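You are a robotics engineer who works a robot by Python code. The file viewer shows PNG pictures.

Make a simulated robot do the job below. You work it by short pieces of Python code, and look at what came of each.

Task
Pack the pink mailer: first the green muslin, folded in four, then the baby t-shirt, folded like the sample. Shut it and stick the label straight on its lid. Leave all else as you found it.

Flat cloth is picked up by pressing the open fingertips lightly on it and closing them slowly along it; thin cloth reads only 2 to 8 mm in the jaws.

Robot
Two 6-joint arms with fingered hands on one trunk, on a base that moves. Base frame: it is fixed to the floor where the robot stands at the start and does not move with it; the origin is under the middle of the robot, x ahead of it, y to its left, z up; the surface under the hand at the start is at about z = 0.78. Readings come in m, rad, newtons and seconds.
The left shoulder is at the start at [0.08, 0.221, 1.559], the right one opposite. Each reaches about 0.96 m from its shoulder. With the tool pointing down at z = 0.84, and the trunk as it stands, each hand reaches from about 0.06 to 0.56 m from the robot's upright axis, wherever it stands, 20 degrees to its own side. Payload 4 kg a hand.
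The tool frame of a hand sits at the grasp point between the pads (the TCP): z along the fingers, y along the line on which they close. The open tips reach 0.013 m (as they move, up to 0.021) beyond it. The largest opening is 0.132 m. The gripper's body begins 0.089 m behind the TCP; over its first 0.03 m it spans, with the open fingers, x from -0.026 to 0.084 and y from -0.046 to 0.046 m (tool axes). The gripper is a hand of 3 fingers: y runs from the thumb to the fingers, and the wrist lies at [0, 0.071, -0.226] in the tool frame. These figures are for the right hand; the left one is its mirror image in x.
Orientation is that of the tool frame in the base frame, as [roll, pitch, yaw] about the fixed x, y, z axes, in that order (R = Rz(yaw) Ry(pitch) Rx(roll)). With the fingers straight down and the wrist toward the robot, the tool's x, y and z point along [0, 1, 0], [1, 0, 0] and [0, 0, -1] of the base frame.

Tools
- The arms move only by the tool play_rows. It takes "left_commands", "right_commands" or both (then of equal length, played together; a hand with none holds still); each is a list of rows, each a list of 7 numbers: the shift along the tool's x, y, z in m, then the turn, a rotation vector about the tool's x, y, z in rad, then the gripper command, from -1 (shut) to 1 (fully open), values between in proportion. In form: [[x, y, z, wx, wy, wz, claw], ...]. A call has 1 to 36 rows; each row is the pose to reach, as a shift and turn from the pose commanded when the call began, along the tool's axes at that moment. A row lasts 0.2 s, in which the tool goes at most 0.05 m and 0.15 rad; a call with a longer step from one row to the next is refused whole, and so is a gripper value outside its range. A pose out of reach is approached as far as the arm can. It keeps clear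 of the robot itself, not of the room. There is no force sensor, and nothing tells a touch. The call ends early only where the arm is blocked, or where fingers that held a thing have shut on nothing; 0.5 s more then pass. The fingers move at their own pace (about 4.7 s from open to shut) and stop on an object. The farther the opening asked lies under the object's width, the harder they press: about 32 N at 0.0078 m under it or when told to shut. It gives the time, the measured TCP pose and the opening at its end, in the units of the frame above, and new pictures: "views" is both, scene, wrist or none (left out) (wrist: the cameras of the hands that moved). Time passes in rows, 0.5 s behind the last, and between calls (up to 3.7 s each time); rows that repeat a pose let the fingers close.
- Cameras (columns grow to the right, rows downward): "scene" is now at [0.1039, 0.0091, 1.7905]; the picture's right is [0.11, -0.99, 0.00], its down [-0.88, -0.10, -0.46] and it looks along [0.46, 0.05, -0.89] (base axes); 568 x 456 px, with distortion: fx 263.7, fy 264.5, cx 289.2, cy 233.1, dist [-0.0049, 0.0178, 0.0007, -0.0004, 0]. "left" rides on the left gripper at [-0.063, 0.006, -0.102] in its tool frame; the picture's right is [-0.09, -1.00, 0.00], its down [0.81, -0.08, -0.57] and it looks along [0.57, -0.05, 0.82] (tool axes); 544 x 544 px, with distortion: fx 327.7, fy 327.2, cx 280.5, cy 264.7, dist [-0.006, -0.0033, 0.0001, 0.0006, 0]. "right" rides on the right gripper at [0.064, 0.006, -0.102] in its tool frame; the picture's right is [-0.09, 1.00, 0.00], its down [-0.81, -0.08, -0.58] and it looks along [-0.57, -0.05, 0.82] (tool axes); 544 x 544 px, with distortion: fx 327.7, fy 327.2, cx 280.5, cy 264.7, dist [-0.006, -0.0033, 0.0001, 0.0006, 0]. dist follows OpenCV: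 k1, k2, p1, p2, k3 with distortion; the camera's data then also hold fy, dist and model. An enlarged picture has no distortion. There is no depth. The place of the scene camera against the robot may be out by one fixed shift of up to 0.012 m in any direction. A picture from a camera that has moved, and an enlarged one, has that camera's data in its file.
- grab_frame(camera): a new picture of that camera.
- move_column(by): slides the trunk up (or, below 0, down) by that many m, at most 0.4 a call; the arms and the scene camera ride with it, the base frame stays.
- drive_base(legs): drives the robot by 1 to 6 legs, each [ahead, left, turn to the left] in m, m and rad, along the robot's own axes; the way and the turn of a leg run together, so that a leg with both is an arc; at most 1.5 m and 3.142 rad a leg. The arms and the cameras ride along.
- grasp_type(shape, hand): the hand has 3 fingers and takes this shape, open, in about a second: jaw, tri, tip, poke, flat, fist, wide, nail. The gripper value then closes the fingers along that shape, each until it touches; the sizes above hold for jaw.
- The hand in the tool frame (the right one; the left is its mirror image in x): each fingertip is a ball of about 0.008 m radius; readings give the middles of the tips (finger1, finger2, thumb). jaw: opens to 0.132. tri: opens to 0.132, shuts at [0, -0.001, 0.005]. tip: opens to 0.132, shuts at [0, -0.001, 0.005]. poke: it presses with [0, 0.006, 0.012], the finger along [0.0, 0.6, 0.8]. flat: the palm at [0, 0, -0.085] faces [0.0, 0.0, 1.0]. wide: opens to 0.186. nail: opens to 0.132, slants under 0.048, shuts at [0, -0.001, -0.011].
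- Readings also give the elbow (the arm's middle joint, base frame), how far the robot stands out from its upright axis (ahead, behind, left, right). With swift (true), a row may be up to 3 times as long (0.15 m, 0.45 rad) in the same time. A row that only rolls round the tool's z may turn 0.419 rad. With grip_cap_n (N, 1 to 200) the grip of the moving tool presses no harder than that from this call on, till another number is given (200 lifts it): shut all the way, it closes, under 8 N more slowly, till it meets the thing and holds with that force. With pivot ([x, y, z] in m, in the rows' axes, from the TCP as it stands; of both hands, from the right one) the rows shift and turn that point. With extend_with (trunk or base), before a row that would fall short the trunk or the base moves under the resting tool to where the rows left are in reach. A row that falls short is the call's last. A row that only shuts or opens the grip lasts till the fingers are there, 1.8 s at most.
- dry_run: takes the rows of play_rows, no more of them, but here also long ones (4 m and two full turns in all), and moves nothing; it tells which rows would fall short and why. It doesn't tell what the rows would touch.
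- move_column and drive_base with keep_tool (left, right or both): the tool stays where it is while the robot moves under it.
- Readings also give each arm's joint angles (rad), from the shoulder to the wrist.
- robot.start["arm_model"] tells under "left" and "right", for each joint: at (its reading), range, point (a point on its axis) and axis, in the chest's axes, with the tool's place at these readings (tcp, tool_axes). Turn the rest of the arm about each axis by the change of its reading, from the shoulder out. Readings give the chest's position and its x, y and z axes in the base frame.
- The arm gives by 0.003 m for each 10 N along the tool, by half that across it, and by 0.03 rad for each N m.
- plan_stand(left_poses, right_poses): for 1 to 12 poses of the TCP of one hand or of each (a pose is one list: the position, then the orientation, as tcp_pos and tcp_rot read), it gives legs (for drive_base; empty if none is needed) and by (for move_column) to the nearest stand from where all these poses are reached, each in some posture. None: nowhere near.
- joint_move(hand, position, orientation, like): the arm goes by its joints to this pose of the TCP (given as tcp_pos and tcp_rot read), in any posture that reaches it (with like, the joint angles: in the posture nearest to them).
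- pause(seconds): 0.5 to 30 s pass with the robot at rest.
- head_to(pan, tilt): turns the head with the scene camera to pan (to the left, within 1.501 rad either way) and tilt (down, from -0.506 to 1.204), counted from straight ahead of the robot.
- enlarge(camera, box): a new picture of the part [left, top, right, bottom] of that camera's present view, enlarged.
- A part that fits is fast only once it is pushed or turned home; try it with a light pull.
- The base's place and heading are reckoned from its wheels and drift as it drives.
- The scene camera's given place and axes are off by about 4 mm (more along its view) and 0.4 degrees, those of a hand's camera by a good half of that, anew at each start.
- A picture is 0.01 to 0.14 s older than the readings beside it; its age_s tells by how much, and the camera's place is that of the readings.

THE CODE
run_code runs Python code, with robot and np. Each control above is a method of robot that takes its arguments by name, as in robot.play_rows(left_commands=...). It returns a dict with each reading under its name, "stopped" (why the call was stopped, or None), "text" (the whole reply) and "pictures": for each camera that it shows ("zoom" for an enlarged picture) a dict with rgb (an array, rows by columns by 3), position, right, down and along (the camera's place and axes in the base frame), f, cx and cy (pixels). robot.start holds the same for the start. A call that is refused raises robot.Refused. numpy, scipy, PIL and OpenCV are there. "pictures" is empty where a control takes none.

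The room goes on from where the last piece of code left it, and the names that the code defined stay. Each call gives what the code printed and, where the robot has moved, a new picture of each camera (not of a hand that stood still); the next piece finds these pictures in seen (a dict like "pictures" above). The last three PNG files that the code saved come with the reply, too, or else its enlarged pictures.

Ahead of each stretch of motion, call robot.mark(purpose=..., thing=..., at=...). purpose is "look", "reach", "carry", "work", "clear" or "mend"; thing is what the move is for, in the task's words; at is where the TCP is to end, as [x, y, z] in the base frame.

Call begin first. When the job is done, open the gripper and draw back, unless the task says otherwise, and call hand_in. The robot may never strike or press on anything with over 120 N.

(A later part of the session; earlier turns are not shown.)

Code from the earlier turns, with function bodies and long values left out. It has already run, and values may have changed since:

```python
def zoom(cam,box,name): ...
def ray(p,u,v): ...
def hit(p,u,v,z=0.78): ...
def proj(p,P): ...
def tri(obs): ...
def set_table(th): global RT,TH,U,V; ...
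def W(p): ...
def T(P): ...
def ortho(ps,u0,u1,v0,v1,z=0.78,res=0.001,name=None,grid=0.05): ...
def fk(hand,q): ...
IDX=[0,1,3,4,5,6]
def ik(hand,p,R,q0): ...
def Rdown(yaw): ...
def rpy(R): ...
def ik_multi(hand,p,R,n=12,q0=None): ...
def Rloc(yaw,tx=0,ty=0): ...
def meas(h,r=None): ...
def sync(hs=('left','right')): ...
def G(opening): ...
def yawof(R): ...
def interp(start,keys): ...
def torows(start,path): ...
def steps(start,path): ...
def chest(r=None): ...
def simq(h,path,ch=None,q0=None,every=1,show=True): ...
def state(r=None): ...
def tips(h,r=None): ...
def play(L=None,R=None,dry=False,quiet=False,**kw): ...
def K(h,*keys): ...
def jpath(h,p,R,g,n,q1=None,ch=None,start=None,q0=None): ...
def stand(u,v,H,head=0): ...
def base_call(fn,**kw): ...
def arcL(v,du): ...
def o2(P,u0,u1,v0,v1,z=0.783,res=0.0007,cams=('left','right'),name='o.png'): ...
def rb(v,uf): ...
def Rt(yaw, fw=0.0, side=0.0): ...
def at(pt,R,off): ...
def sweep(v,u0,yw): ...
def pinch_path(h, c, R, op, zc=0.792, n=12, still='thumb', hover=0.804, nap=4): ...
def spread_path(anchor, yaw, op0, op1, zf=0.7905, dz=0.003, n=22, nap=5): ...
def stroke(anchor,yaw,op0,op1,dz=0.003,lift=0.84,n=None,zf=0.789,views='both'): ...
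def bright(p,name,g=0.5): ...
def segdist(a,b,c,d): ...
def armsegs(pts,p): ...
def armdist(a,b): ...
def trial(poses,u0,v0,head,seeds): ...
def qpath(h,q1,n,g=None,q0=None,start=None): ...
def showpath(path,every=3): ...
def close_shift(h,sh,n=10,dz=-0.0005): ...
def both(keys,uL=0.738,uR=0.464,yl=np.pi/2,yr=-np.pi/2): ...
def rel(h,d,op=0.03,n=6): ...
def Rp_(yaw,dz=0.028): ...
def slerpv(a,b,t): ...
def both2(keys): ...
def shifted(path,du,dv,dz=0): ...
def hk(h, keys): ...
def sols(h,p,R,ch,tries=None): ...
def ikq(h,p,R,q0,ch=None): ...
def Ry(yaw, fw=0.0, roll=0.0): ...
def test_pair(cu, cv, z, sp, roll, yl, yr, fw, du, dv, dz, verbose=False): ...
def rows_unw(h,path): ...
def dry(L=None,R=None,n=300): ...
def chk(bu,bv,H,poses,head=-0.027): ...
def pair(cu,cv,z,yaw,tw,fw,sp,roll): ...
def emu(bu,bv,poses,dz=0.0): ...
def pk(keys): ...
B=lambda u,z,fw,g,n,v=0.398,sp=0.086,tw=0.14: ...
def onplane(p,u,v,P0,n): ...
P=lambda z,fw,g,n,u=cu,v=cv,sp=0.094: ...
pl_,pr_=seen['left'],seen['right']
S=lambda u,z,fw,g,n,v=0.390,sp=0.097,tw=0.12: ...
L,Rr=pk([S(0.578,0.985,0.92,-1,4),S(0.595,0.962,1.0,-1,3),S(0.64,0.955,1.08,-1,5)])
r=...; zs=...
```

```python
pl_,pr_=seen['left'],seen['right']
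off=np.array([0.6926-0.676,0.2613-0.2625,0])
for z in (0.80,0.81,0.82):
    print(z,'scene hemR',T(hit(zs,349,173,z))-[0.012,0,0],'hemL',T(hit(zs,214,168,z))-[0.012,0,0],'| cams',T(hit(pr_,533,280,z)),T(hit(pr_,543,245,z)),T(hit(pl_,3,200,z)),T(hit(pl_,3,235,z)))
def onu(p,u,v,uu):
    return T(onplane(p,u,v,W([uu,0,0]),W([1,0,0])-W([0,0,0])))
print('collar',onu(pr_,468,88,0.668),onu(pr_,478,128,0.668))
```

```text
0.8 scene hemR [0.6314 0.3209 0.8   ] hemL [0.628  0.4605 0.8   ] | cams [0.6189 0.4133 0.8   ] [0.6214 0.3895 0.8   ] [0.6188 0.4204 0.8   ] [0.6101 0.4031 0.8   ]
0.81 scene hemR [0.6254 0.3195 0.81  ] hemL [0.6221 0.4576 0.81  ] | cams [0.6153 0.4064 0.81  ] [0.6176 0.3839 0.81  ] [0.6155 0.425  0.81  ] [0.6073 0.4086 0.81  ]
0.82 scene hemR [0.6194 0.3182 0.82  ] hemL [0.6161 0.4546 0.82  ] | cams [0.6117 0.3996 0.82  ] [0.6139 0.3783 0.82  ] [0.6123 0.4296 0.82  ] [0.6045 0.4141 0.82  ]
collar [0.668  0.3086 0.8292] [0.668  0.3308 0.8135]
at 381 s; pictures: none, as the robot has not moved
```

```python
L,Rr=pk([S(0.636,0.941,1.08,-1,2),S(0.61,0.937,1.04,-1,3),S(0.58,0.930,0.98,-1,3),S(0.55,0.912,0.88,-1,4),S(0.53,0.885,0.75,-1,4),S(0.527,0.872,0.65,-1,2)])
simq('left',L,every=3)
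if dry(L,Rr):
    r=play(L,Rr,views='both')
    bright(r['pictures']['left'],'lb.png',0.7); bright(r['pictures']['right'],'rb.png',0.7)
    zs=zoom('scene',[190,170,310,290],'zs.png')
```

```text
l 2 [ 0.23 -0.19  1.62  2.41 -0.45  0.74] err 0.0000 elb [0.07 0.41 1.07] wr [0.4  0.47 0.99]
l 5 [ 0.24 -0.26  1.69  2.3  -0.42  0.85] err 0.0000 elb [0.04 0.4  1.08] wr [0.37 0.47 0.99]
l 8 [ 0.26 -0.32  1.76  2.14 -0.39  1.  ] err 0.0000 elb [0.02 0.4  1.08] wr [0.35 0.47 1.  ]
l 11 [ 0.27 -0.37  1.8   1.95 -0.37  1.17] err 0.0000 elb [0.01 0.39 1.08] wr [0.33 0.46 1.  ]
l 14 [ 0.27 -0.38  1.81  1.68 -0.34  1.42] err 0.0000 elb [0.   0.39 1.09] wr [0.33 0.46 1.  ]
l 17 [ 0.25 -0.36  1.82  1.21 -0.34  1.87] err 0.0000 elb [0.01 0.39 1.08] wr [0.34 0.46 1.01]
dry ok
t 385.1 stopped None base [0.1219, 0.1512, -0.663] chestz 1.4482
left T [0.5274 0.4379 0.8725] err [ 0.0004 -0.0006  0.0005] rerr 0.003 yaw 3.02 z [ 0.6  -0.07 -0.79] open 0.0105 q [ 0.25 -0.37  1.83  1.22 -0.34  1.87]
right T [0.5267 0.3416 0.8723] err [-0.0003  0.0001  0.0003] rerr 0.004 yaw -3.14 z [ 0.61  0.   -0.8 ] open 0.0133 q [-1.02  0.2   1.25 -1.38 -0.96 -1.58]
at 385 s; pictures: scene, right, left, lb.png, rb.png, zs.png
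```

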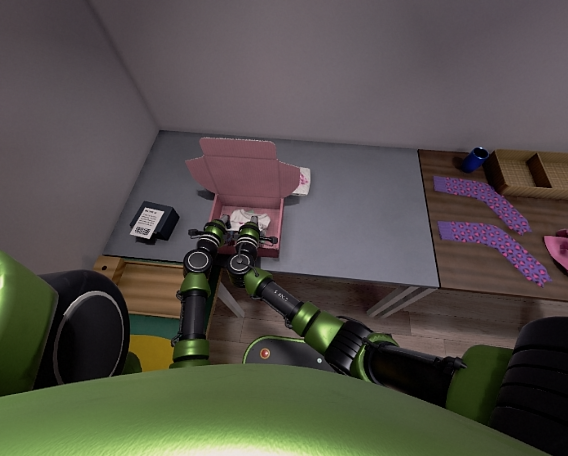

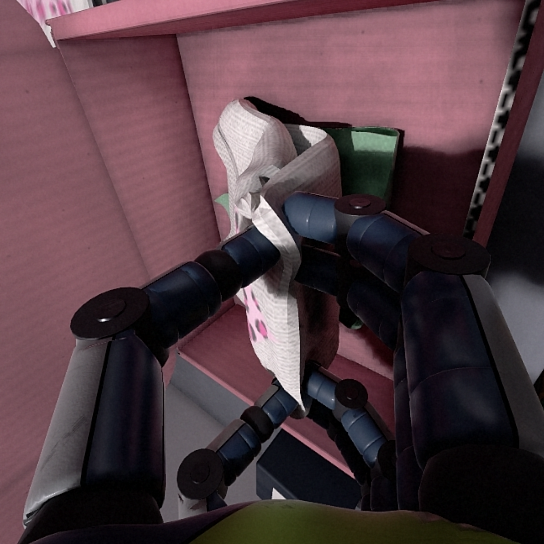

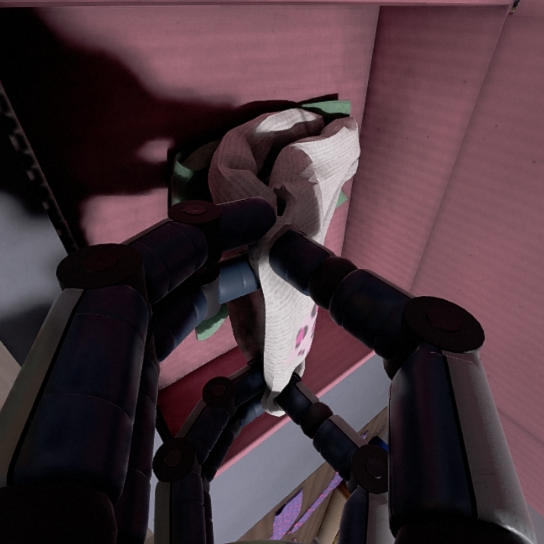

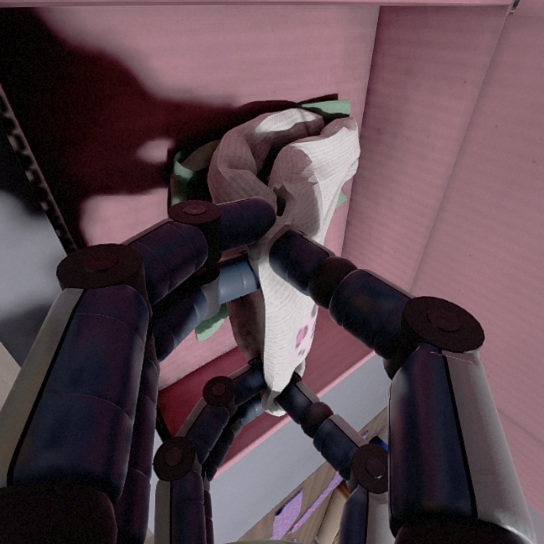

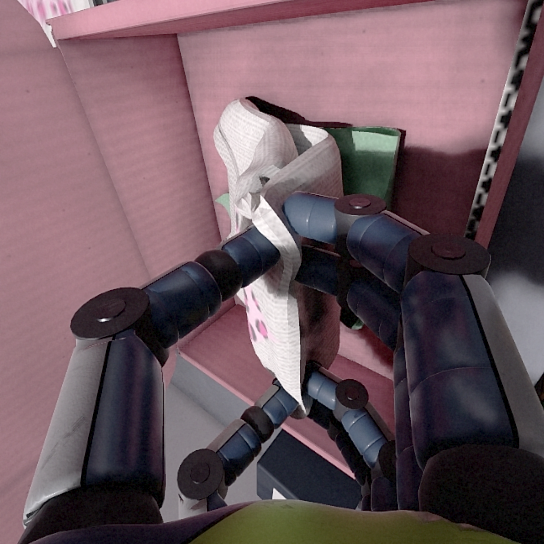

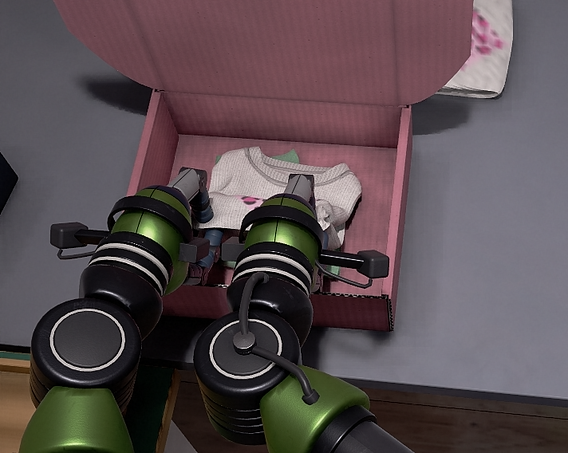

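```python
L,Rr=pk([S(0.520,0.857,0.4,-1,3),S(0.519,0.838,0.12,-1,4),S(0.516,0.823,-0.12,-1,4)])
simq('left',L,every=3)
if dry(L,Rr):
    r=play(L,Rr,views='both')
    bright(r['pictures']['left'],'lb.png',0.7); bright(r['pictures']['right'],'rb.png',0.7)
    zs=zoom('scene',[190,170,310,290],'zs.png')
```

```text
l 2 [ 0.21 -0.29  1.85  0.51 -0.54  2.56] err 0.0000 elb [0.03 0.4  1.08] wr [0.37 0.46 1.04]
l 5 [ 0.18 -0.19  1.81  0.28 -0.76  2.78] err 0.0000 elb [0.07 0.41 1.07] wr [0.41 0.45 1.05]
l 8 [ 0.15 -0.09  1.73  0.17 -0.96  2.87] err 0.0000 elb [0.11 0.41 1.07] wr [0.45 0.45 1.06]
l 10 [ 0.13 -0.03  1.66  0.13 -1.07  2.91] err 0.0000 elb [0.13 0.42 1.07] wr [0.47 0.44 1.06]
dry ok
t 388.0 stopped None base [0.1219, 0.1512, -0.663] chestz 1.4482
left T [0.5158 0.4382 0.8234] err [-0.0002 -0.0003  0.0004] rerr 0.006 yaw 3.02 z [-0.12  0.02 -0.99] open 0.0102 q [ 0.13 -0.04  1.67  0.12 -1.08  2.91]
right T [0.5163 0.341  0.8229] err [ 0.0003 -0.0005 -0.0001] rerr 0.003 yaw -3.14 z [-0.12  0.   -0.99] open 0.0121 q [-0.81  0.45  1.02 -0.44 -1.07 -2.25]
at 389 s; pictures: scene, right, left, lb.png, rb.png, zs.png
```

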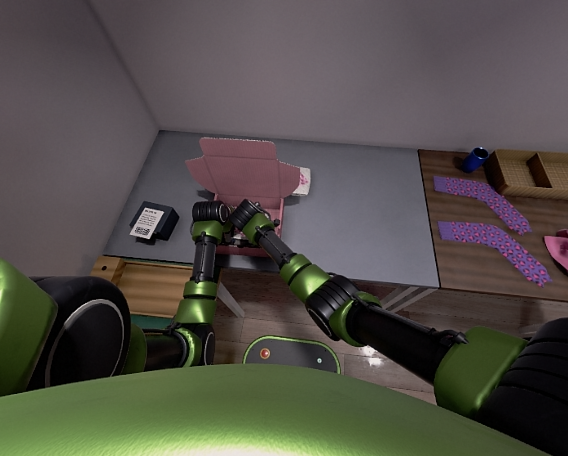

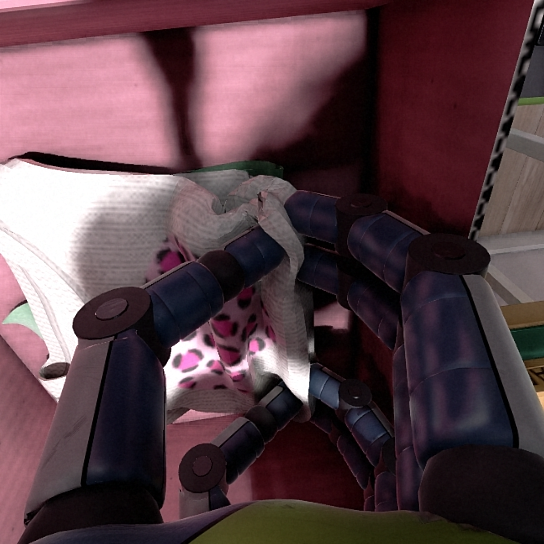

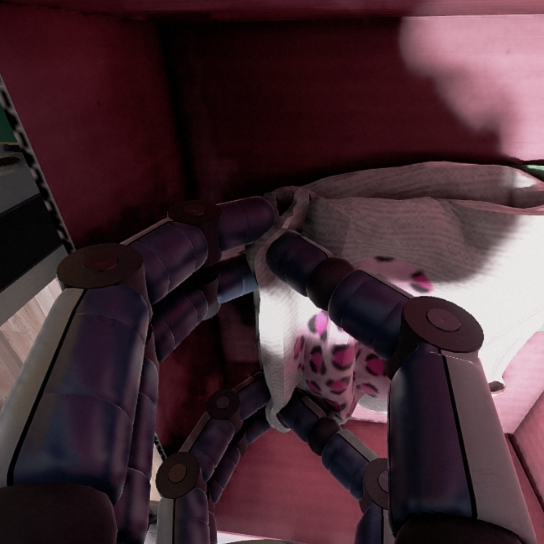

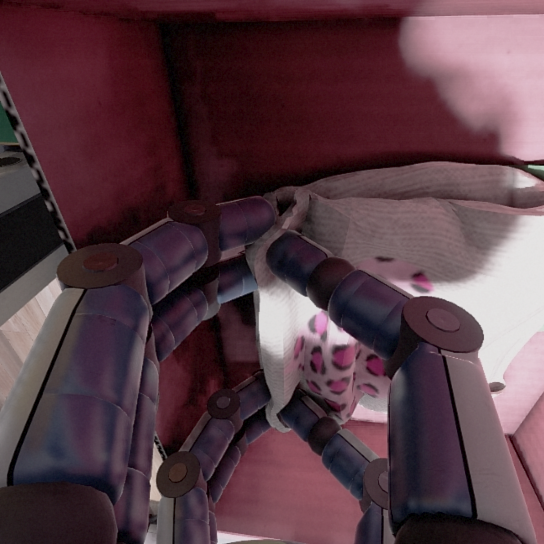

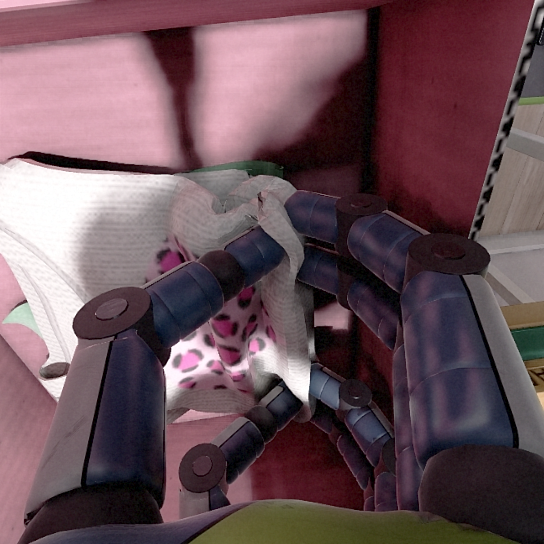

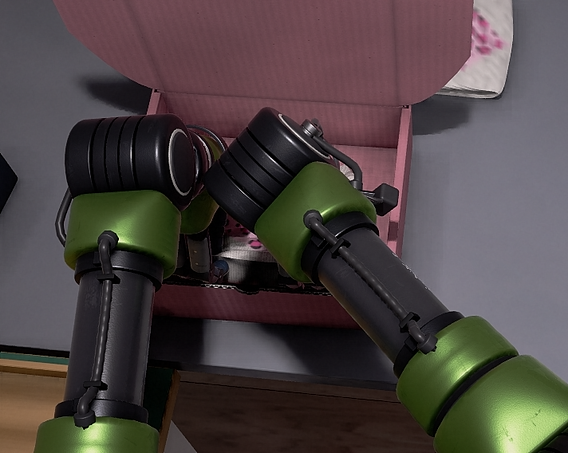

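```python
k1=[S(0.517,0.836,0.1,-1,3),S(0.519,0.851,0.4,-1,4),S(0.522,0.853,0.4,G(0.03),4)]
k2=[S(0.512,0.872,0.42,G(0.032),3),S(0.495,0.91,0.4,G(0.032),3),S(0.50,0.96,0.3,G(0.032),4,sp=0.11)]
L,Rr=pk(k1+k2)
if dry(L,Rr):
    r=play(L[:11],Rr[:11],quiet=True)
    robot.mark(purpose='clear',thing='baby t-shirt',at=list(L[-1][0]))
    r=play(L[11:],Rr[11:],views='both')
    o2(r['pictures'],0.45,0.71,0.25,0.54,z=0.80,res=0.0006)
    zs=zoom('scene',[190,170,310,290],'zs.png')
```

```text
dry ok
t 397.6 stopped None base [0.1219, 0.1512, -0.663] chestz 1.4482
left T [0.4999 0.4448 0.9606] err [-0.0001 -0.0002  0.0006] rerr 0.002 yaw 3.02 z [ 0.29 -0.03 -0.96] open 0.0313 q [ 0.23 -0.29  2.2   0.3  -0.96  2.79]
right T [0.4996 0.3349 0.9597] err [-0.0004 -0.0001 -0.0003] rerr 0.005 yaw 3.14 z [ 0.29 -0.   -0.96] open 0.0301 q [-0.96  0.23  1.64 -0.78 -1.23 -2.21]
at 398 s; pictures: scene, right, left, o.png, zs.png
```

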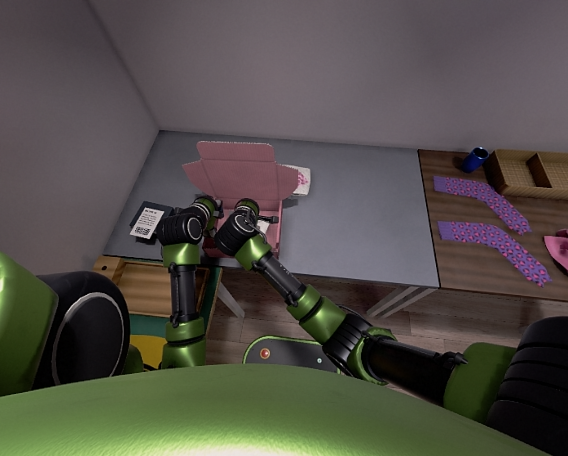

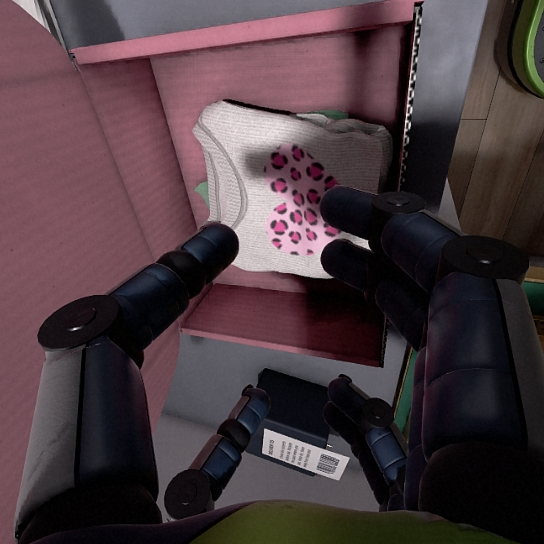

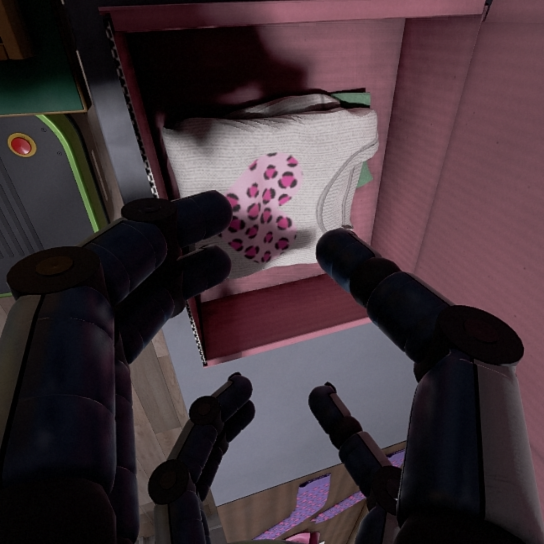

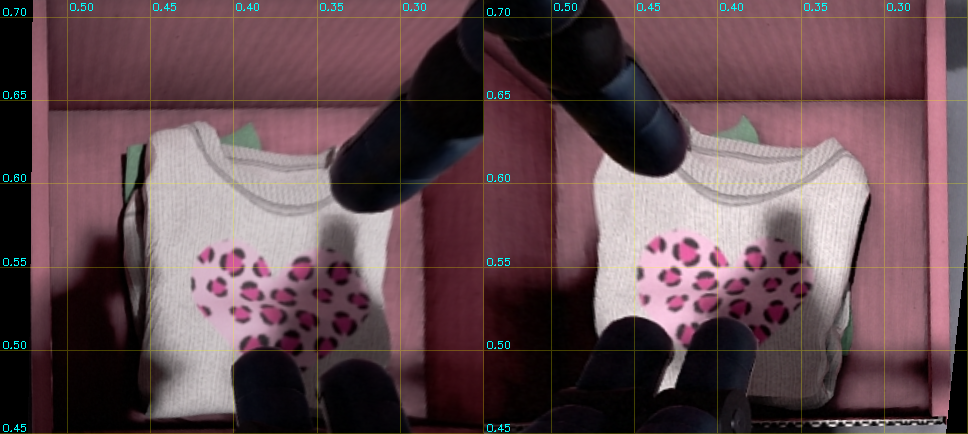

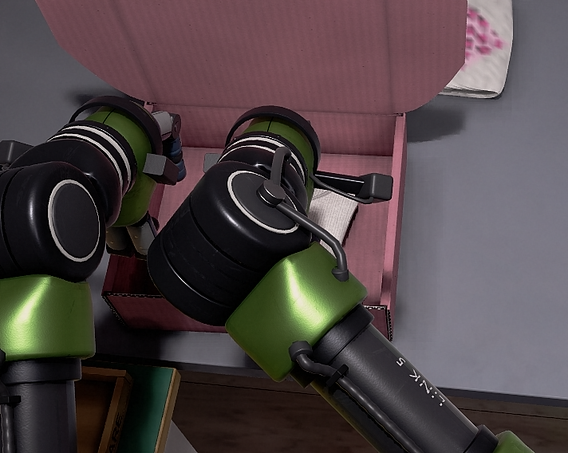

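```python
zl=zoom('left',[130,60,400,330],'zl.png'); bright(zl,'zl.png',0.65)
zr=zoom('right',[170,60,430,320],'zr.png'); bright(zr,'zr.png',0.65)
zs=zoom('scene',[165,125,325,285],'zs.png')
```

```text
at 398 s; pictures: zl.png, zr.png, zs.png
```

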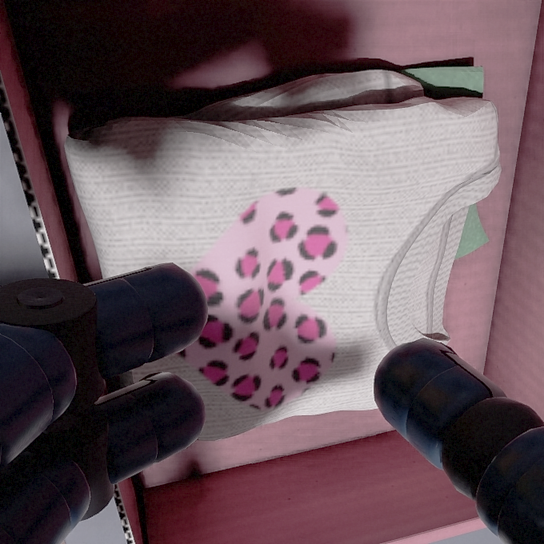

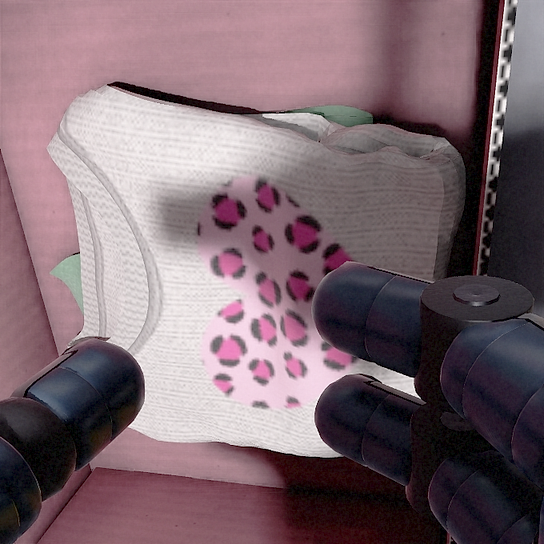

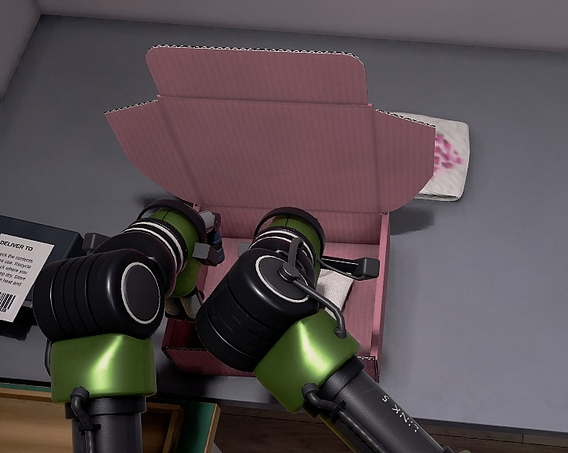

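```python
za=zoom('scene',[175,135,255,215],'za.png')
zb=zoom('scene',[235,135,315,215],'zb.png')
pl_,pr_=seen['left'],seen['right']
for nm,p,u,v in [('far R top outer',pr_,72,50),('far R inner',pr_,77,62),('near R top outer',pr_,421,1),('near R inner',pr_,417,21),('near L outer',pr_,384,366),('far L outer',pr_,180,332),('L: far L outer',pl_,489,0),('L: far L inner',pl_,484,15),('L: near L inner',pl_,106,33),('L: near L outer',pl_,99,8),('L: near R outer',pl_,204,366)]:
    print(nm,T(hit(p,u,v,0.858)))
print([ (T(P_),np.round(e,4)) for P_,e in [tri([(pr_,384,366),(pl_,99,8)]),tri([(pr_,421,1),(pl_,204,366)]),tri([(pr_,180,332),(pl_,489,0)])]])
```

```text
far R top outer [0.6638 0.2666 0.858 ]
far R inner [0.6634 0.2732 0.858 ]
near R top outer [0.4584 0.265  0.858 ]
near R inner [0.4592 0.2723 0.858 ]
near L outer [0.4532 0.5191 0.858 ]
far L outer [0.6634 0.523  0.858 ]
L: far L outer [0.6595 0.5187 0.858 ]
L: far L inner [0.6588 0.5116 0.858 ]
L: near L inner [0.448  0.5092 0.858 ]
L: near L outer [0.4479 0.5183 0.858 ]
L: near R outer [0.4519 0.2585 0.858 ]
[(array([0.4507, 0.5182, 0.8591]), array([0.0026, 0.0026])), (array([0.4555, 0.2654, 0.8634]), array([0.0031, 0.0031])), (array([0.6589, 0.5186, 0.8606]), array([0.0013, 0.0013]))]
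at 398 s; pictures: za.png, zb.png
```

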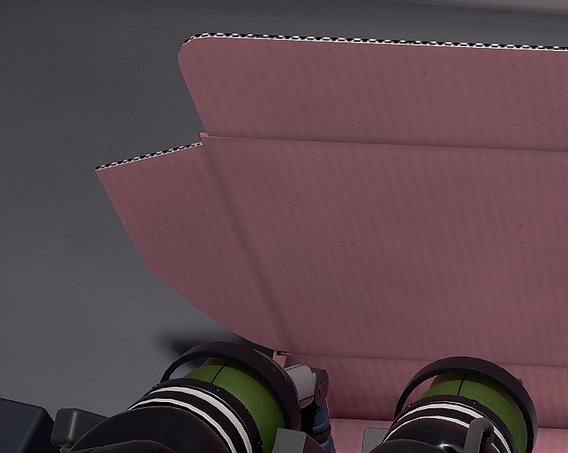

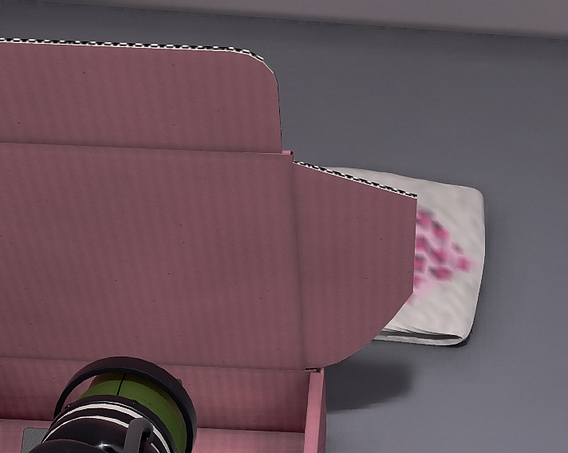

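```python
def onu(p,u,v,uu):
    return T(onplane(p,u,v,W([uu,0,0]),W([1,0,0])-W([0,0,0])))
print('scene ref far R top', T(hit(zb,324,368,0.860)), 'inner',T(hit(zb,310,372,0.860)), 'far L', T(hit(za,275,352,0.860)))
for nm,p,u,v in [('R hinge end',zb,305,368),('R flap root low',zb,326,366),('R flap c1',zb,365,348),('R flap c2',zb,413,293),('R flap tip',zb,417,196),('R flap root top',zb,294,162),('R crease top',zb,292,151),('R tuck root',zb,282,151),('R tuck side',zb,275,73),('R tuck top',zb,245,50),
                 ('L hinge end',za,287,355),('L flap root low',za,272,350),('L flap c1',za,215,320),('L flap c2',za,147,268),('L flap tip',za,96,169),('L flap root top',za,201,143),('L crease top',za,200,133),('L tuck root',za,208,134),('L tuck side',za,179,55),('L tuck top',za,197,35)]:
    print(nm,np.round(onu(p,u,v,0.677),3))
```

```text
scene ref far R top [0.6798 0.264  0.86  ] inner [0.676 0.273 0.86 ] far L [0.6752 0.5237 0.86  ]
R hinge end [0.677 0.276 0.863]
R flap root low [0.677 0.262 0.866]
R flap c1 [0.677 0.237 0.889]
R flap c2 [0.677 0.208 0.949]
R flap tip [0.677 0.208 1.036]
R flap root top [0.677 0.276 1.058]
R crease top [0.677 0.276 1.067]
R tuck root [0.677 0.282 1.066]
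R tuck side [0.677 0.283 1.122]
R tuck top [0.677 0.297 1.137]
L hinge end [0.677 0.517 0.855]
L flap root low [0.677 0.526 0.859]
L flap c1 [0.677 0.556 0.89 ]
L flap c2 [0.677 0.583 0.941]
L flap tip [0.677 0.583 1.03 ]
L flap root top [0.677 0.515 1.056]
L crease top [0.677 0.513 1.063]
L tuck root [0.677 0.509 1.063]
L tuck side [0.677 0.507 1.12 ]
L tuck top [0.677 0.493 1.134]
at 398 s; pictures: none, as the robot has not moved
```

```python
z1=zoom('left',[110,20,230,220],'z1.png'); bright(z1,'z1.png',0.45)
z2=zoom('right',[340,10,440,210],'z2.png'); bright(z2,'z2.png',0.45)
print(T(pl_['position']),T(pr_['position']))
for z in (0.80,0.815):
    print(z,T(hit(zl,66,140,z)),T(hit(zl,100,262,z)),T(hit(zr,466,190,z)),T(hit(zr,450,268,z)))
print(z1['rgb'].shape,z2['rgb'].shape)
```

```text
[0.4707 0.512  1.0563] [0.4643 0.2725 1.0554]
0.8 [0.4607 0.4517 0.8   ] [0.4629 0.4056 0.8   ] [0.4639 0.3485 0.8   ] [0.4668 0.3774 0.8   ]
0.815 [0.4613 0.4553 0.815 ] [0.4634 0.4118 0.815 ] [0.4639 0.3441 0.815 ] [0.4666 0.3712 0.815 ]
(544, 544, 3) (544, 544, 3)
at 398 s; pictures: z1.png, z2.png
```

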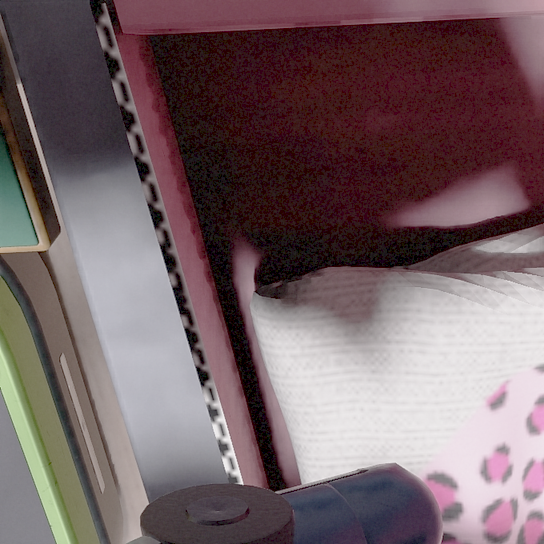

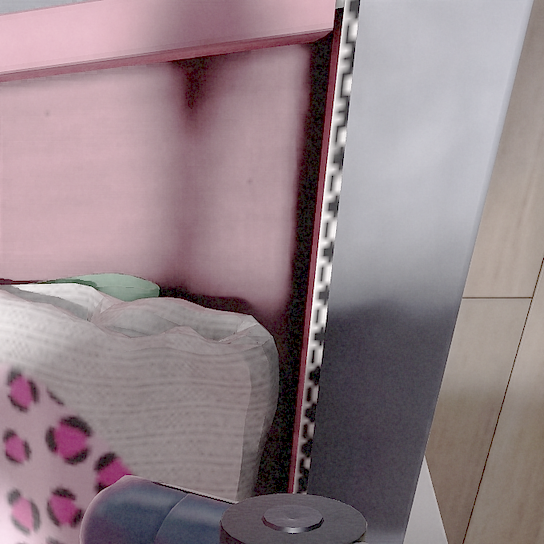

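```python
print('L wall foot',T(hit(z1,222,300,0.7865)),T(hit(z1,262,470,0.7865)),'top inner',T(hit(z1,187,300,0.86)),'top outer',T(hit(z1,178,300,0.86)),'fold',T(hit(z1,251,305,0.805)),T(hit(z1,300,475,0.805)))
print('R wall foot',T(hit(z2,300,380,0.7865)),'top inner',T(hit(z2,307,380,0.86)),'top outer',T(hit(z2,319,380,0.86)),'fold',T(hit(z2,279,380,0.805)),T(hit(z2,256,490,0.805)))
```

```text
L wall foot [0.4523 0.4489 0.7865] [0.4515 0.3991 0.7865] top inner [0.4508 0.4667 0.86  ] top outer [0.4492 0.4669 0.86  ] fold [0.4602 0.4513 0.805 ] [0.4628 0.4037 0.805 ]
R wall foot [0.4584 0.3517 0.7865] top inner [0.4587 0.33   0.86  ] top outer [0.4563 0.3301 0.86  ] fold [0.4641 0.3462 0.805 ] [0.4673 0.3772 0.805 ]
at 398 s; pictures: none, as the robot has not moved
```

```python
B3=np.array([W([1,0,0])-W([0,0,0]),W([0,1,0])-W([0,0,0]),[0,0,1]]).T   # table axes in the base frame
def Ryz(y,z):
    y=np.array(y,float); z=np.array(z,float); z/=np.linalg.norm(z); y-=z*(y@z); y/=np.linalg.norm(y)
    return B3@np.array([np.cross(y,z),y,z]).T
uLid,vR,vL=0.660,0.273,0.511
def sframe(h,phi):
    sg=1 if h=='left' else -1
    return np.array([-np.sin(phi),sg*np.cos(phi),0]),np.array([-np.cos(phi),-sg*np.sin(phi),0])
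def side_pose(h,phi,ph,beta,r=0.042,z=1.015,sy=1):
    es,en=sframe(h,phi); es2,en2=sframe(h,ph)
    p=np.array([uLid,vL if h=='left' else vR,z])+r*es
    return W(p),Ryz(sy*en2,-np.cos(beta)*np.array([0,0,1])-np.sin(beta)*es2)
ch=chest()
def track(h,poses,ch):
    out=[]
    for q in sols(h,T(poses[0][0]),poses[0][1],ch):
        qs=[q]; ok=True
        for p,R in poses[1:]:
            q2,e=ikq(h,p,R,qs[-1],ch); qs.append(q2)
            if e>0.003: ok=False
        out.append((ok,np.round(qs[0][IDX],2),np.round(qs[-1][IDX],2)))
    return out
d=np.radians
for h in ('left','right'):
    for beta in (0.3,0.7,1.1):
        poses=[side_pose(h,d(a),d(b),beta) for a,b in ((0,10),(15,30),(30,45),(45,60),(60,72),(80,76),(100,78),(120,80))]
        for o in track(h,poses,ch): print(h,beta,*o)
def tuck_pose(psi,t,v,r=0.04,zc=1.065,yaw=np.pi):
    return W([uLid-r*np.sin(psi),v,zc+r*np.cos(psi)]),Ry(yaw,t,0)
for h,v in (('right',0.35),('left',0.44)):
    poses=[tuck_pose(d(a),d(b),v,yaw=np.pi if h=='right' else 3.0) for a,b in ((0,15),(0,35),(15,50),(30,65),(45,80),(60,90),(90,90),(120,90))]
    for o in track(h,poses,ch): print('tuck',h,*o)
```

```text
left 0.3 False [ 0.43  0.42  1.58 -2.77  1.35 -0.06] [ 0.5   0.15  1.84 -2.86  1.32  0.88]
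left 0.7 False [ 0.58  0.45  1.41 -2.36  1.32 -0.08] [ 0.5  -0.04  1.93 -2.86  0.92  0.96]
left 1.1 False [ 0.67  0.51  1.11 -1.96  1.3  -0.16] [ 0.46 -0.17  1.9  -2.86  0.46  1.08]
left 1.1 False [ 0.67  0.51  1.11  1.19 -1.3   2.98] [ 0.18 -0.17  1.99  2.5   0.74  1.92]
right 0.3 True [-0.44  0.48  1.48 -0.16 -1.23 -2.47] [-0.73  0.66  1.18 -0.78 -1.88 -1.18]
right 0.7 True [-0.31  0.35  1.55  0.21 -0.99 -2.47] [-0.81  0.44  1.42 -0.95 -1.68 -0.93]
right 1.1 True [-0.2   0.27  1.47  0.74 -0.71 -2.67] [-0.87  0.29  1.44 -1.19 -1.47 -0.53]
right 1.1 False [-0.2   0.27  1.47 -2.4   0.71  0.47] [-0.33  0.07  1.51 -2.86  0.25  1.3 ]
tuck right True [-0.74  0.69  1.35 -0.58 -1.27 -2.5 ] [-0.92  0.4   0.84 -2.49 -1.3  -0.85]
tuck right True [-0.74  0.69  1.35  2.56  1.27  0.64] [-0.92  0.4   0.85  0.65  1.3   2.29]
tuck left True [ 0.15  0.32  1.98  0.2  -1.36  2.96] [ 0.24 -0.17  1.56  2.82 -0.93  0.42]
at 398 s; pictures: none, as the robot has not moved
```

```python
sync()
def thumb_pose(pt,yaw,t,op,roll=0.0):
    R=Ry(yaw,t,roll); off=np.array([0,-(op/2+0.009),0.006])
    return W(pt)-R@off,R
op=0.07
def TK(h,keys):  # (u,v,z,yaw,t,op,n) of the thumb tip
    return K(h,*[thumb_pose(k[:3],k[3],k[4],k[5])+(G(k[5]),k[6]) for k in keys])
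L=TK('left',[(0.60,0.52,1.05,3.05,0.4,0.055,5),(0.655,0.563,1.078,3.08,0.45,op,5)])
Rr=TK('right',[(0.585,0.335,1.02,3.14,0.4,0.055,5),(0.628,0.335,1.045,3.14,0.45,op,5)])
simq('left',L,every=3); simq('right',Rr,every=3)
if dry(L,Rr):
    robot.mark(purpose='reach',thing="pink mailer's left side flap",at=list(L[-1][0]))
    r=play(L,Rr,views='both'); print(tips('left'),tips('right'))
    bright(r['pictures']['left'],'lb.png',0.7); bright(r['pictures']['right'],'rb.png',0.7)
    zs=zoom('scene',[165,125,325,285],'zs.png')
```

```text
l 2 [ 0.36 -0.14  2.19  0.41 -1.07  2.72] err 0.0000 elb [0.09 0.41 1.07] wr [0.39 0.51 1.2 ]
l 5 [ 0.44 -0.01  2.15  0.48 -1.13  2.69] err 0.0000 elb [0.13 0.43 1.07] wr [0.42 0.54 1.22]
l 8 [ 0.48  0.08  2.07  0.5  -1.12  2.68] err 0.0000 elb [0.16 0.44 1.08] wr [0.44 0.57 1.23]
l 9 [ 0.48  0.11  2.04  0.51 -1.11  2.68] err 0.0000 elb [0.17 0.45 1.08] wr [0.45 0.58 1.24]
r 2 [-0.92  0.28  1.64 -0.8  -1.2  -2.25] err 0.0000 elb [0.17 0.08 1.1 ] wr [0.38 0.34 1.18]
r 5 [-0.9   0.32  1.63 -0.82 -1.17 -2.28] err 0.0000 elb [0.18 0.09 1.1 ] wr [0.4  0.34 1.19]
r 8 [-0.87  0.35  1.6  -0.82 -1.14 -2.29] err 0.0000 elb [0.19 0.09 1.11] wr [0.42 0.34 1.2 ]
r 9 [-0.86  0.36  1.59 -0.82 -1.13 -2.3 ] err 0.0000 elb [0.2  0.09 1.11] wr [0.42 0.34 1.2 ]
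dry ok
t 400.0 stopped None base [0.1219, 0.1512, -0.663] chestz 1.4482
left T [0.6132 0.5654 1.064 ] err [ 0.0004 -0.0002 -0.0003] rerr 0.001 yaw 3.08 z [ 0.43 -0.03 -0.9 ] open 0.0698 q [ 0.48  0.1   2.06  0.51 -1.12  2.68]
right T [0.5861 0.3351 1.0317] err [0.0003 0.0001 0.0004] rerr 0.003 yaw 3.14 z [ 0.44  0.   -0.9 ] open 0.0701 q [-0.87  0.35  1.61 -0.83 -1.13 -2.3 ]
[[0.5772 0.5793 1.0406]
 [0.5758 0.556  1.0397]
 [0.6546 0.5621 1.0789]] [[0.5497 0.3232 1.0078]
 [0.5512 0.3471 1.0076]
 [0.6274 0.3348 1.048 ]]
at 400 s; pictures: scene, right, left, lb.png, rb.png, zs.png
```

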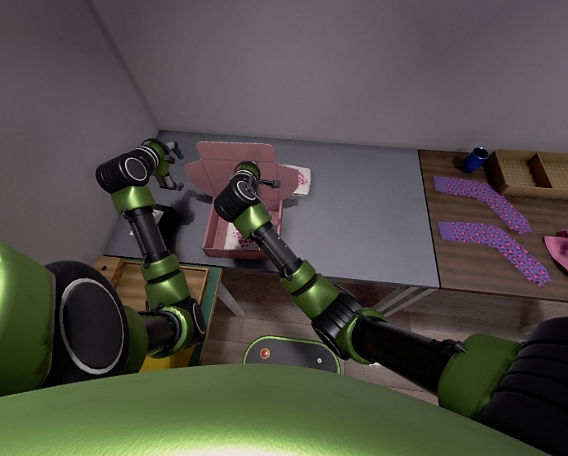

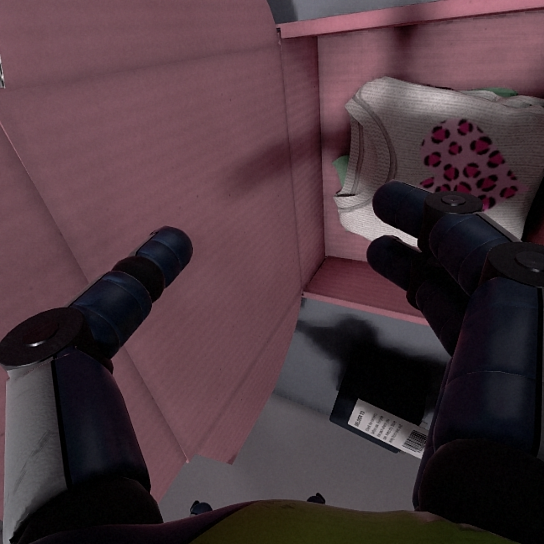

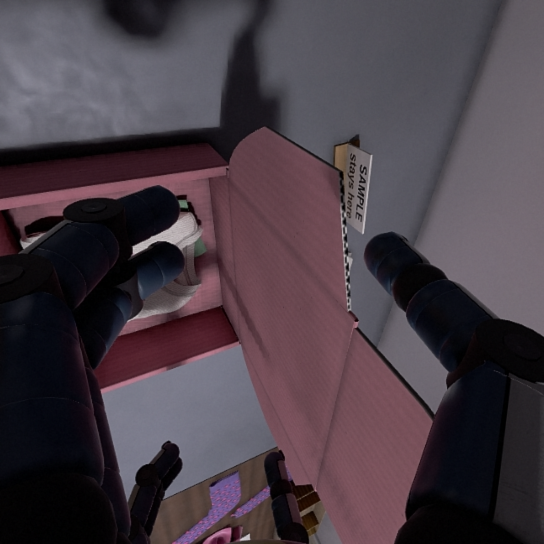

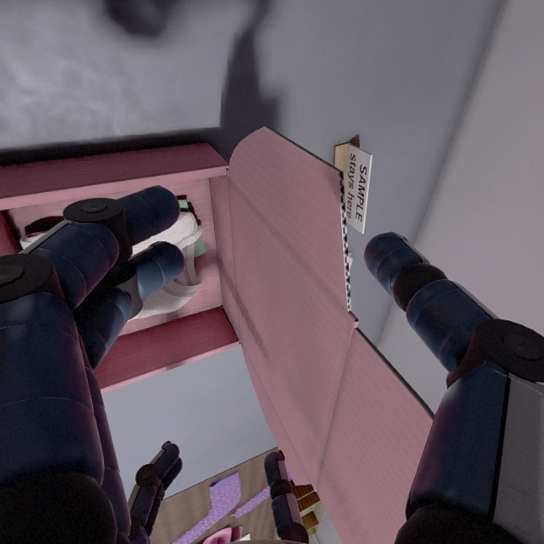

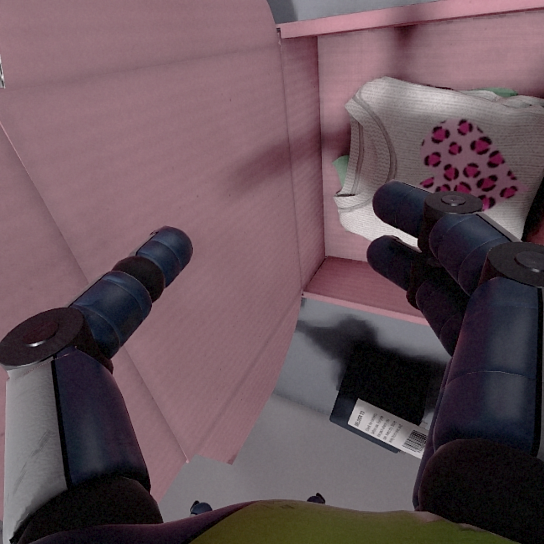

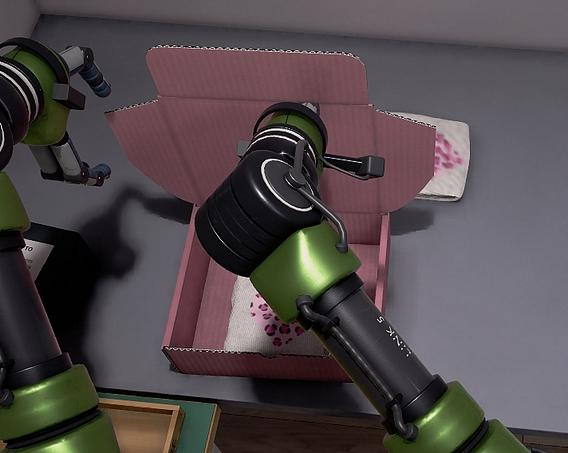

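```python
pl_,pr_=seen['left'],seen['right']
for nm,a_,b_ in [('L flap tip',(341,170),(233,463)),('L crease top',(357,322),(188,461)),('L hinge',(228,168),(303,296)),('R hinge',(241,343),(279,30))]:
    P_,e=tri([(pl_,*a_),(pr_,*b_)]); print(nm,np.round(T(P_),4),np.round(e,4))
print('L flap c2',onu(pl_,265,127,0.66),'root top',onu(pl_,349,311,0.66))
print('R root top',onu(pr_,3,88,0.66))
```

```text
L flap tip [0.6592 0.5768 1.0307] [0.0001 0.0001]
L crease top [0.6599 0.5052 1.0634] [0.0001 0.0001]
L hinge [0.6577 0.5193 0.8623] [0.0015 0.0015]
R hinge [0.6606 0.2696 0.8641] [0.0015 0.0015]
L flap c2 [0.66   0.5743 0.9391] root top [0.66   0.5061 1.0554]
R root top [0.66   0.2769 1.0586]
at 400 s; pictures: none, as the robot has not moved
```

```python
vL,vR=0.509,0.274
def arcpt(h,phi,r=0.05,z=1.018,o=0.0105):
    es,en=sframe(h,d(phi)); return tuple(np.array([uLid,vL if h=='left' else vR,z])+r*es-o*en)
L=TK('left',[(0.678,0.560,1.062,3.08,0.45,op,2),(0.675,0.559,1.018,3.08,0.45,op,4)])
Rr=TK('right',[(0.649,0.335,1.043,3.14,0.45,op,6)])
ks=[arcpt('left',a)+(3.08,0.45,op,1) for a in range(0,126,10)]
L2=TK('left',[(0.678,0.560,1.062,3.08,0.45,op,2),(0.675,0.559,1.018,3.08,0.45,op,4)]+ks)
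if dry(L2,Rr):
    r=play(L,Rr,quiet=True)
    robot.mark(purpose='work',thing="pink mailer's left side flap",at=list(L2[-1][0]))
    r=play(L2[6:],None,views='both'); print(tips('left'),tips('right'))
    zs=zoom('scene',[165,125,325,285],'zs.png')
```

```text
dry ok
t 404.7 stopped None base [0.1219, 0.1512, -0.663] chestz 1.4482
left T [0.5689 0.4956 1.0038] err [-0.0004 -0.0001 -0.0005] rerr 0.003 yaw 3.08 z [ 0.43 -0.03 -0.9 ] open 0.0698 q [ 0.34 -0.13  2.13  0.42 -0.91  2.73]
right T [0.6068 0.3348 1.0302] err [ 0.     -0.0002  0.0009] rerr 0.005 yaw 3.14 z [ 0.44  0.   -0.9 ] open 0.0707 q [-0.84  0.39  1.55 -0.82 -1.1  -2.3 ]
[[0.5329 0.5093 0.9803]
 [0.5315 0.4861 0.9795]
 [0.6103 0.4923 1.0188]] [[0.5705 0.3229 1.0062]
 [0.572  0.3468 1.006 ]
 [0.6481 0.3346 1.0466]]
at 405 s; pictures: scene, right, left, zs.png
```

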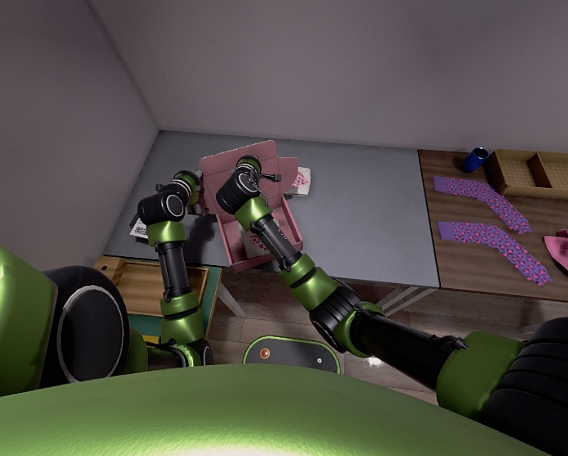

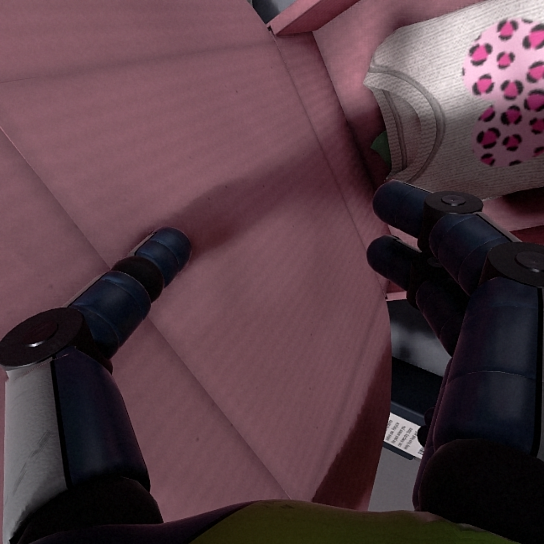

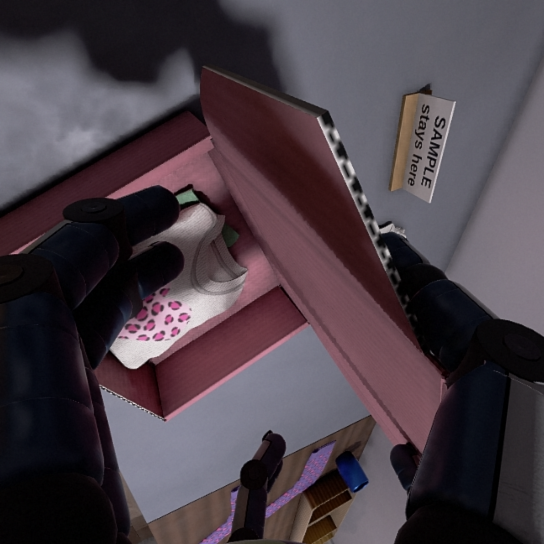

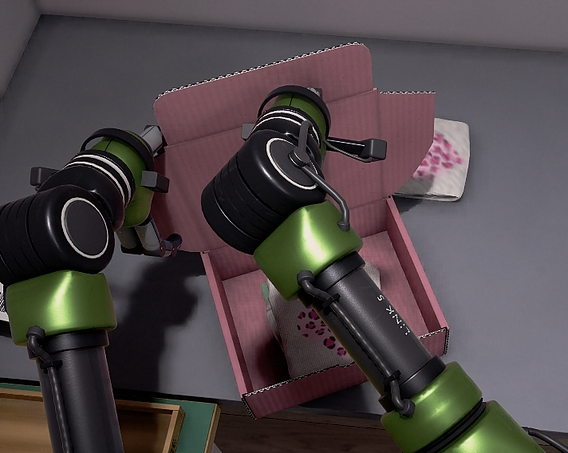

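```python
pl_,pr_=seen['left'],seen['right']
so=np.array([0.016,0.001,0])
for nm,u,v in [('near L top',243,396),('near R top',447,328),('far R top',393,196),('far L top',201,252)]:
    print(nm,np.round(T(hit(zs,u,v,0.86))-so,3))
print('near L bottom',T(hit(zs,256,419,0.783))-so)
for nm,u,v in [('far R outer',309,324),('near R outer',165,421),('far L',213,137)]:
    print('left cam',nm,np.round(T(hit(pl_,u,v,0.86)),3))
for nm,u,v in [('far R',270,27),('far L',386,295)]:
    print('right cam',nm,np.round(T(hit(pr_,u,v,0.86)),3))
print('flap tip',T(hit(pl_,324,116,1.031)),'c2',T(hit(pl_,204,68,0.94)),'crease top',T(hit(pl_,446,382,1.063)))
for nm,u,v,z in [('crease R',376,89,1.065),('R flap tip',435,93,1.033),('tuck top R',360,43,1.135),('tuck top L',160,92,1.135)]: print(nm,T(hit(zs,u,v,z))-so)
```

```text
near L top [0.396 0.412 0.86 ]
near R top [0.5   0.179 0.86 ]
far R top [0.691 0.26  0.86 ]
far L top [0.587 0.499 0.86 ]
near L bottom [0.3945 0.4108 0.783 ]
left cam far R outer [0.686 0.263 0.86 ]
left cam near R outer [0.498 0.177 0.86 ]
left cam far L [0.585 0.495 0.86 ]
right cam far R [0.691 0.267 0.86 ]
right cam far L [0.59  0.493 0.86 ]
flap tip [0.5623 0.5465 1.031 ] c2 [0.5615 0.5457 0.94  ] crease top [0.5966 0.4747 1.063 ]
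crease R [0.6844 0.2743 1.065 ]
R flap tip [0.7133 0.2102 1.033 ]
tuck top R [0.6781 0.2872 1.135 ]
tuck top L [0.6001 0.4736 1.135 ]
at 405 s; pictures: none, as the robot has not moved
```

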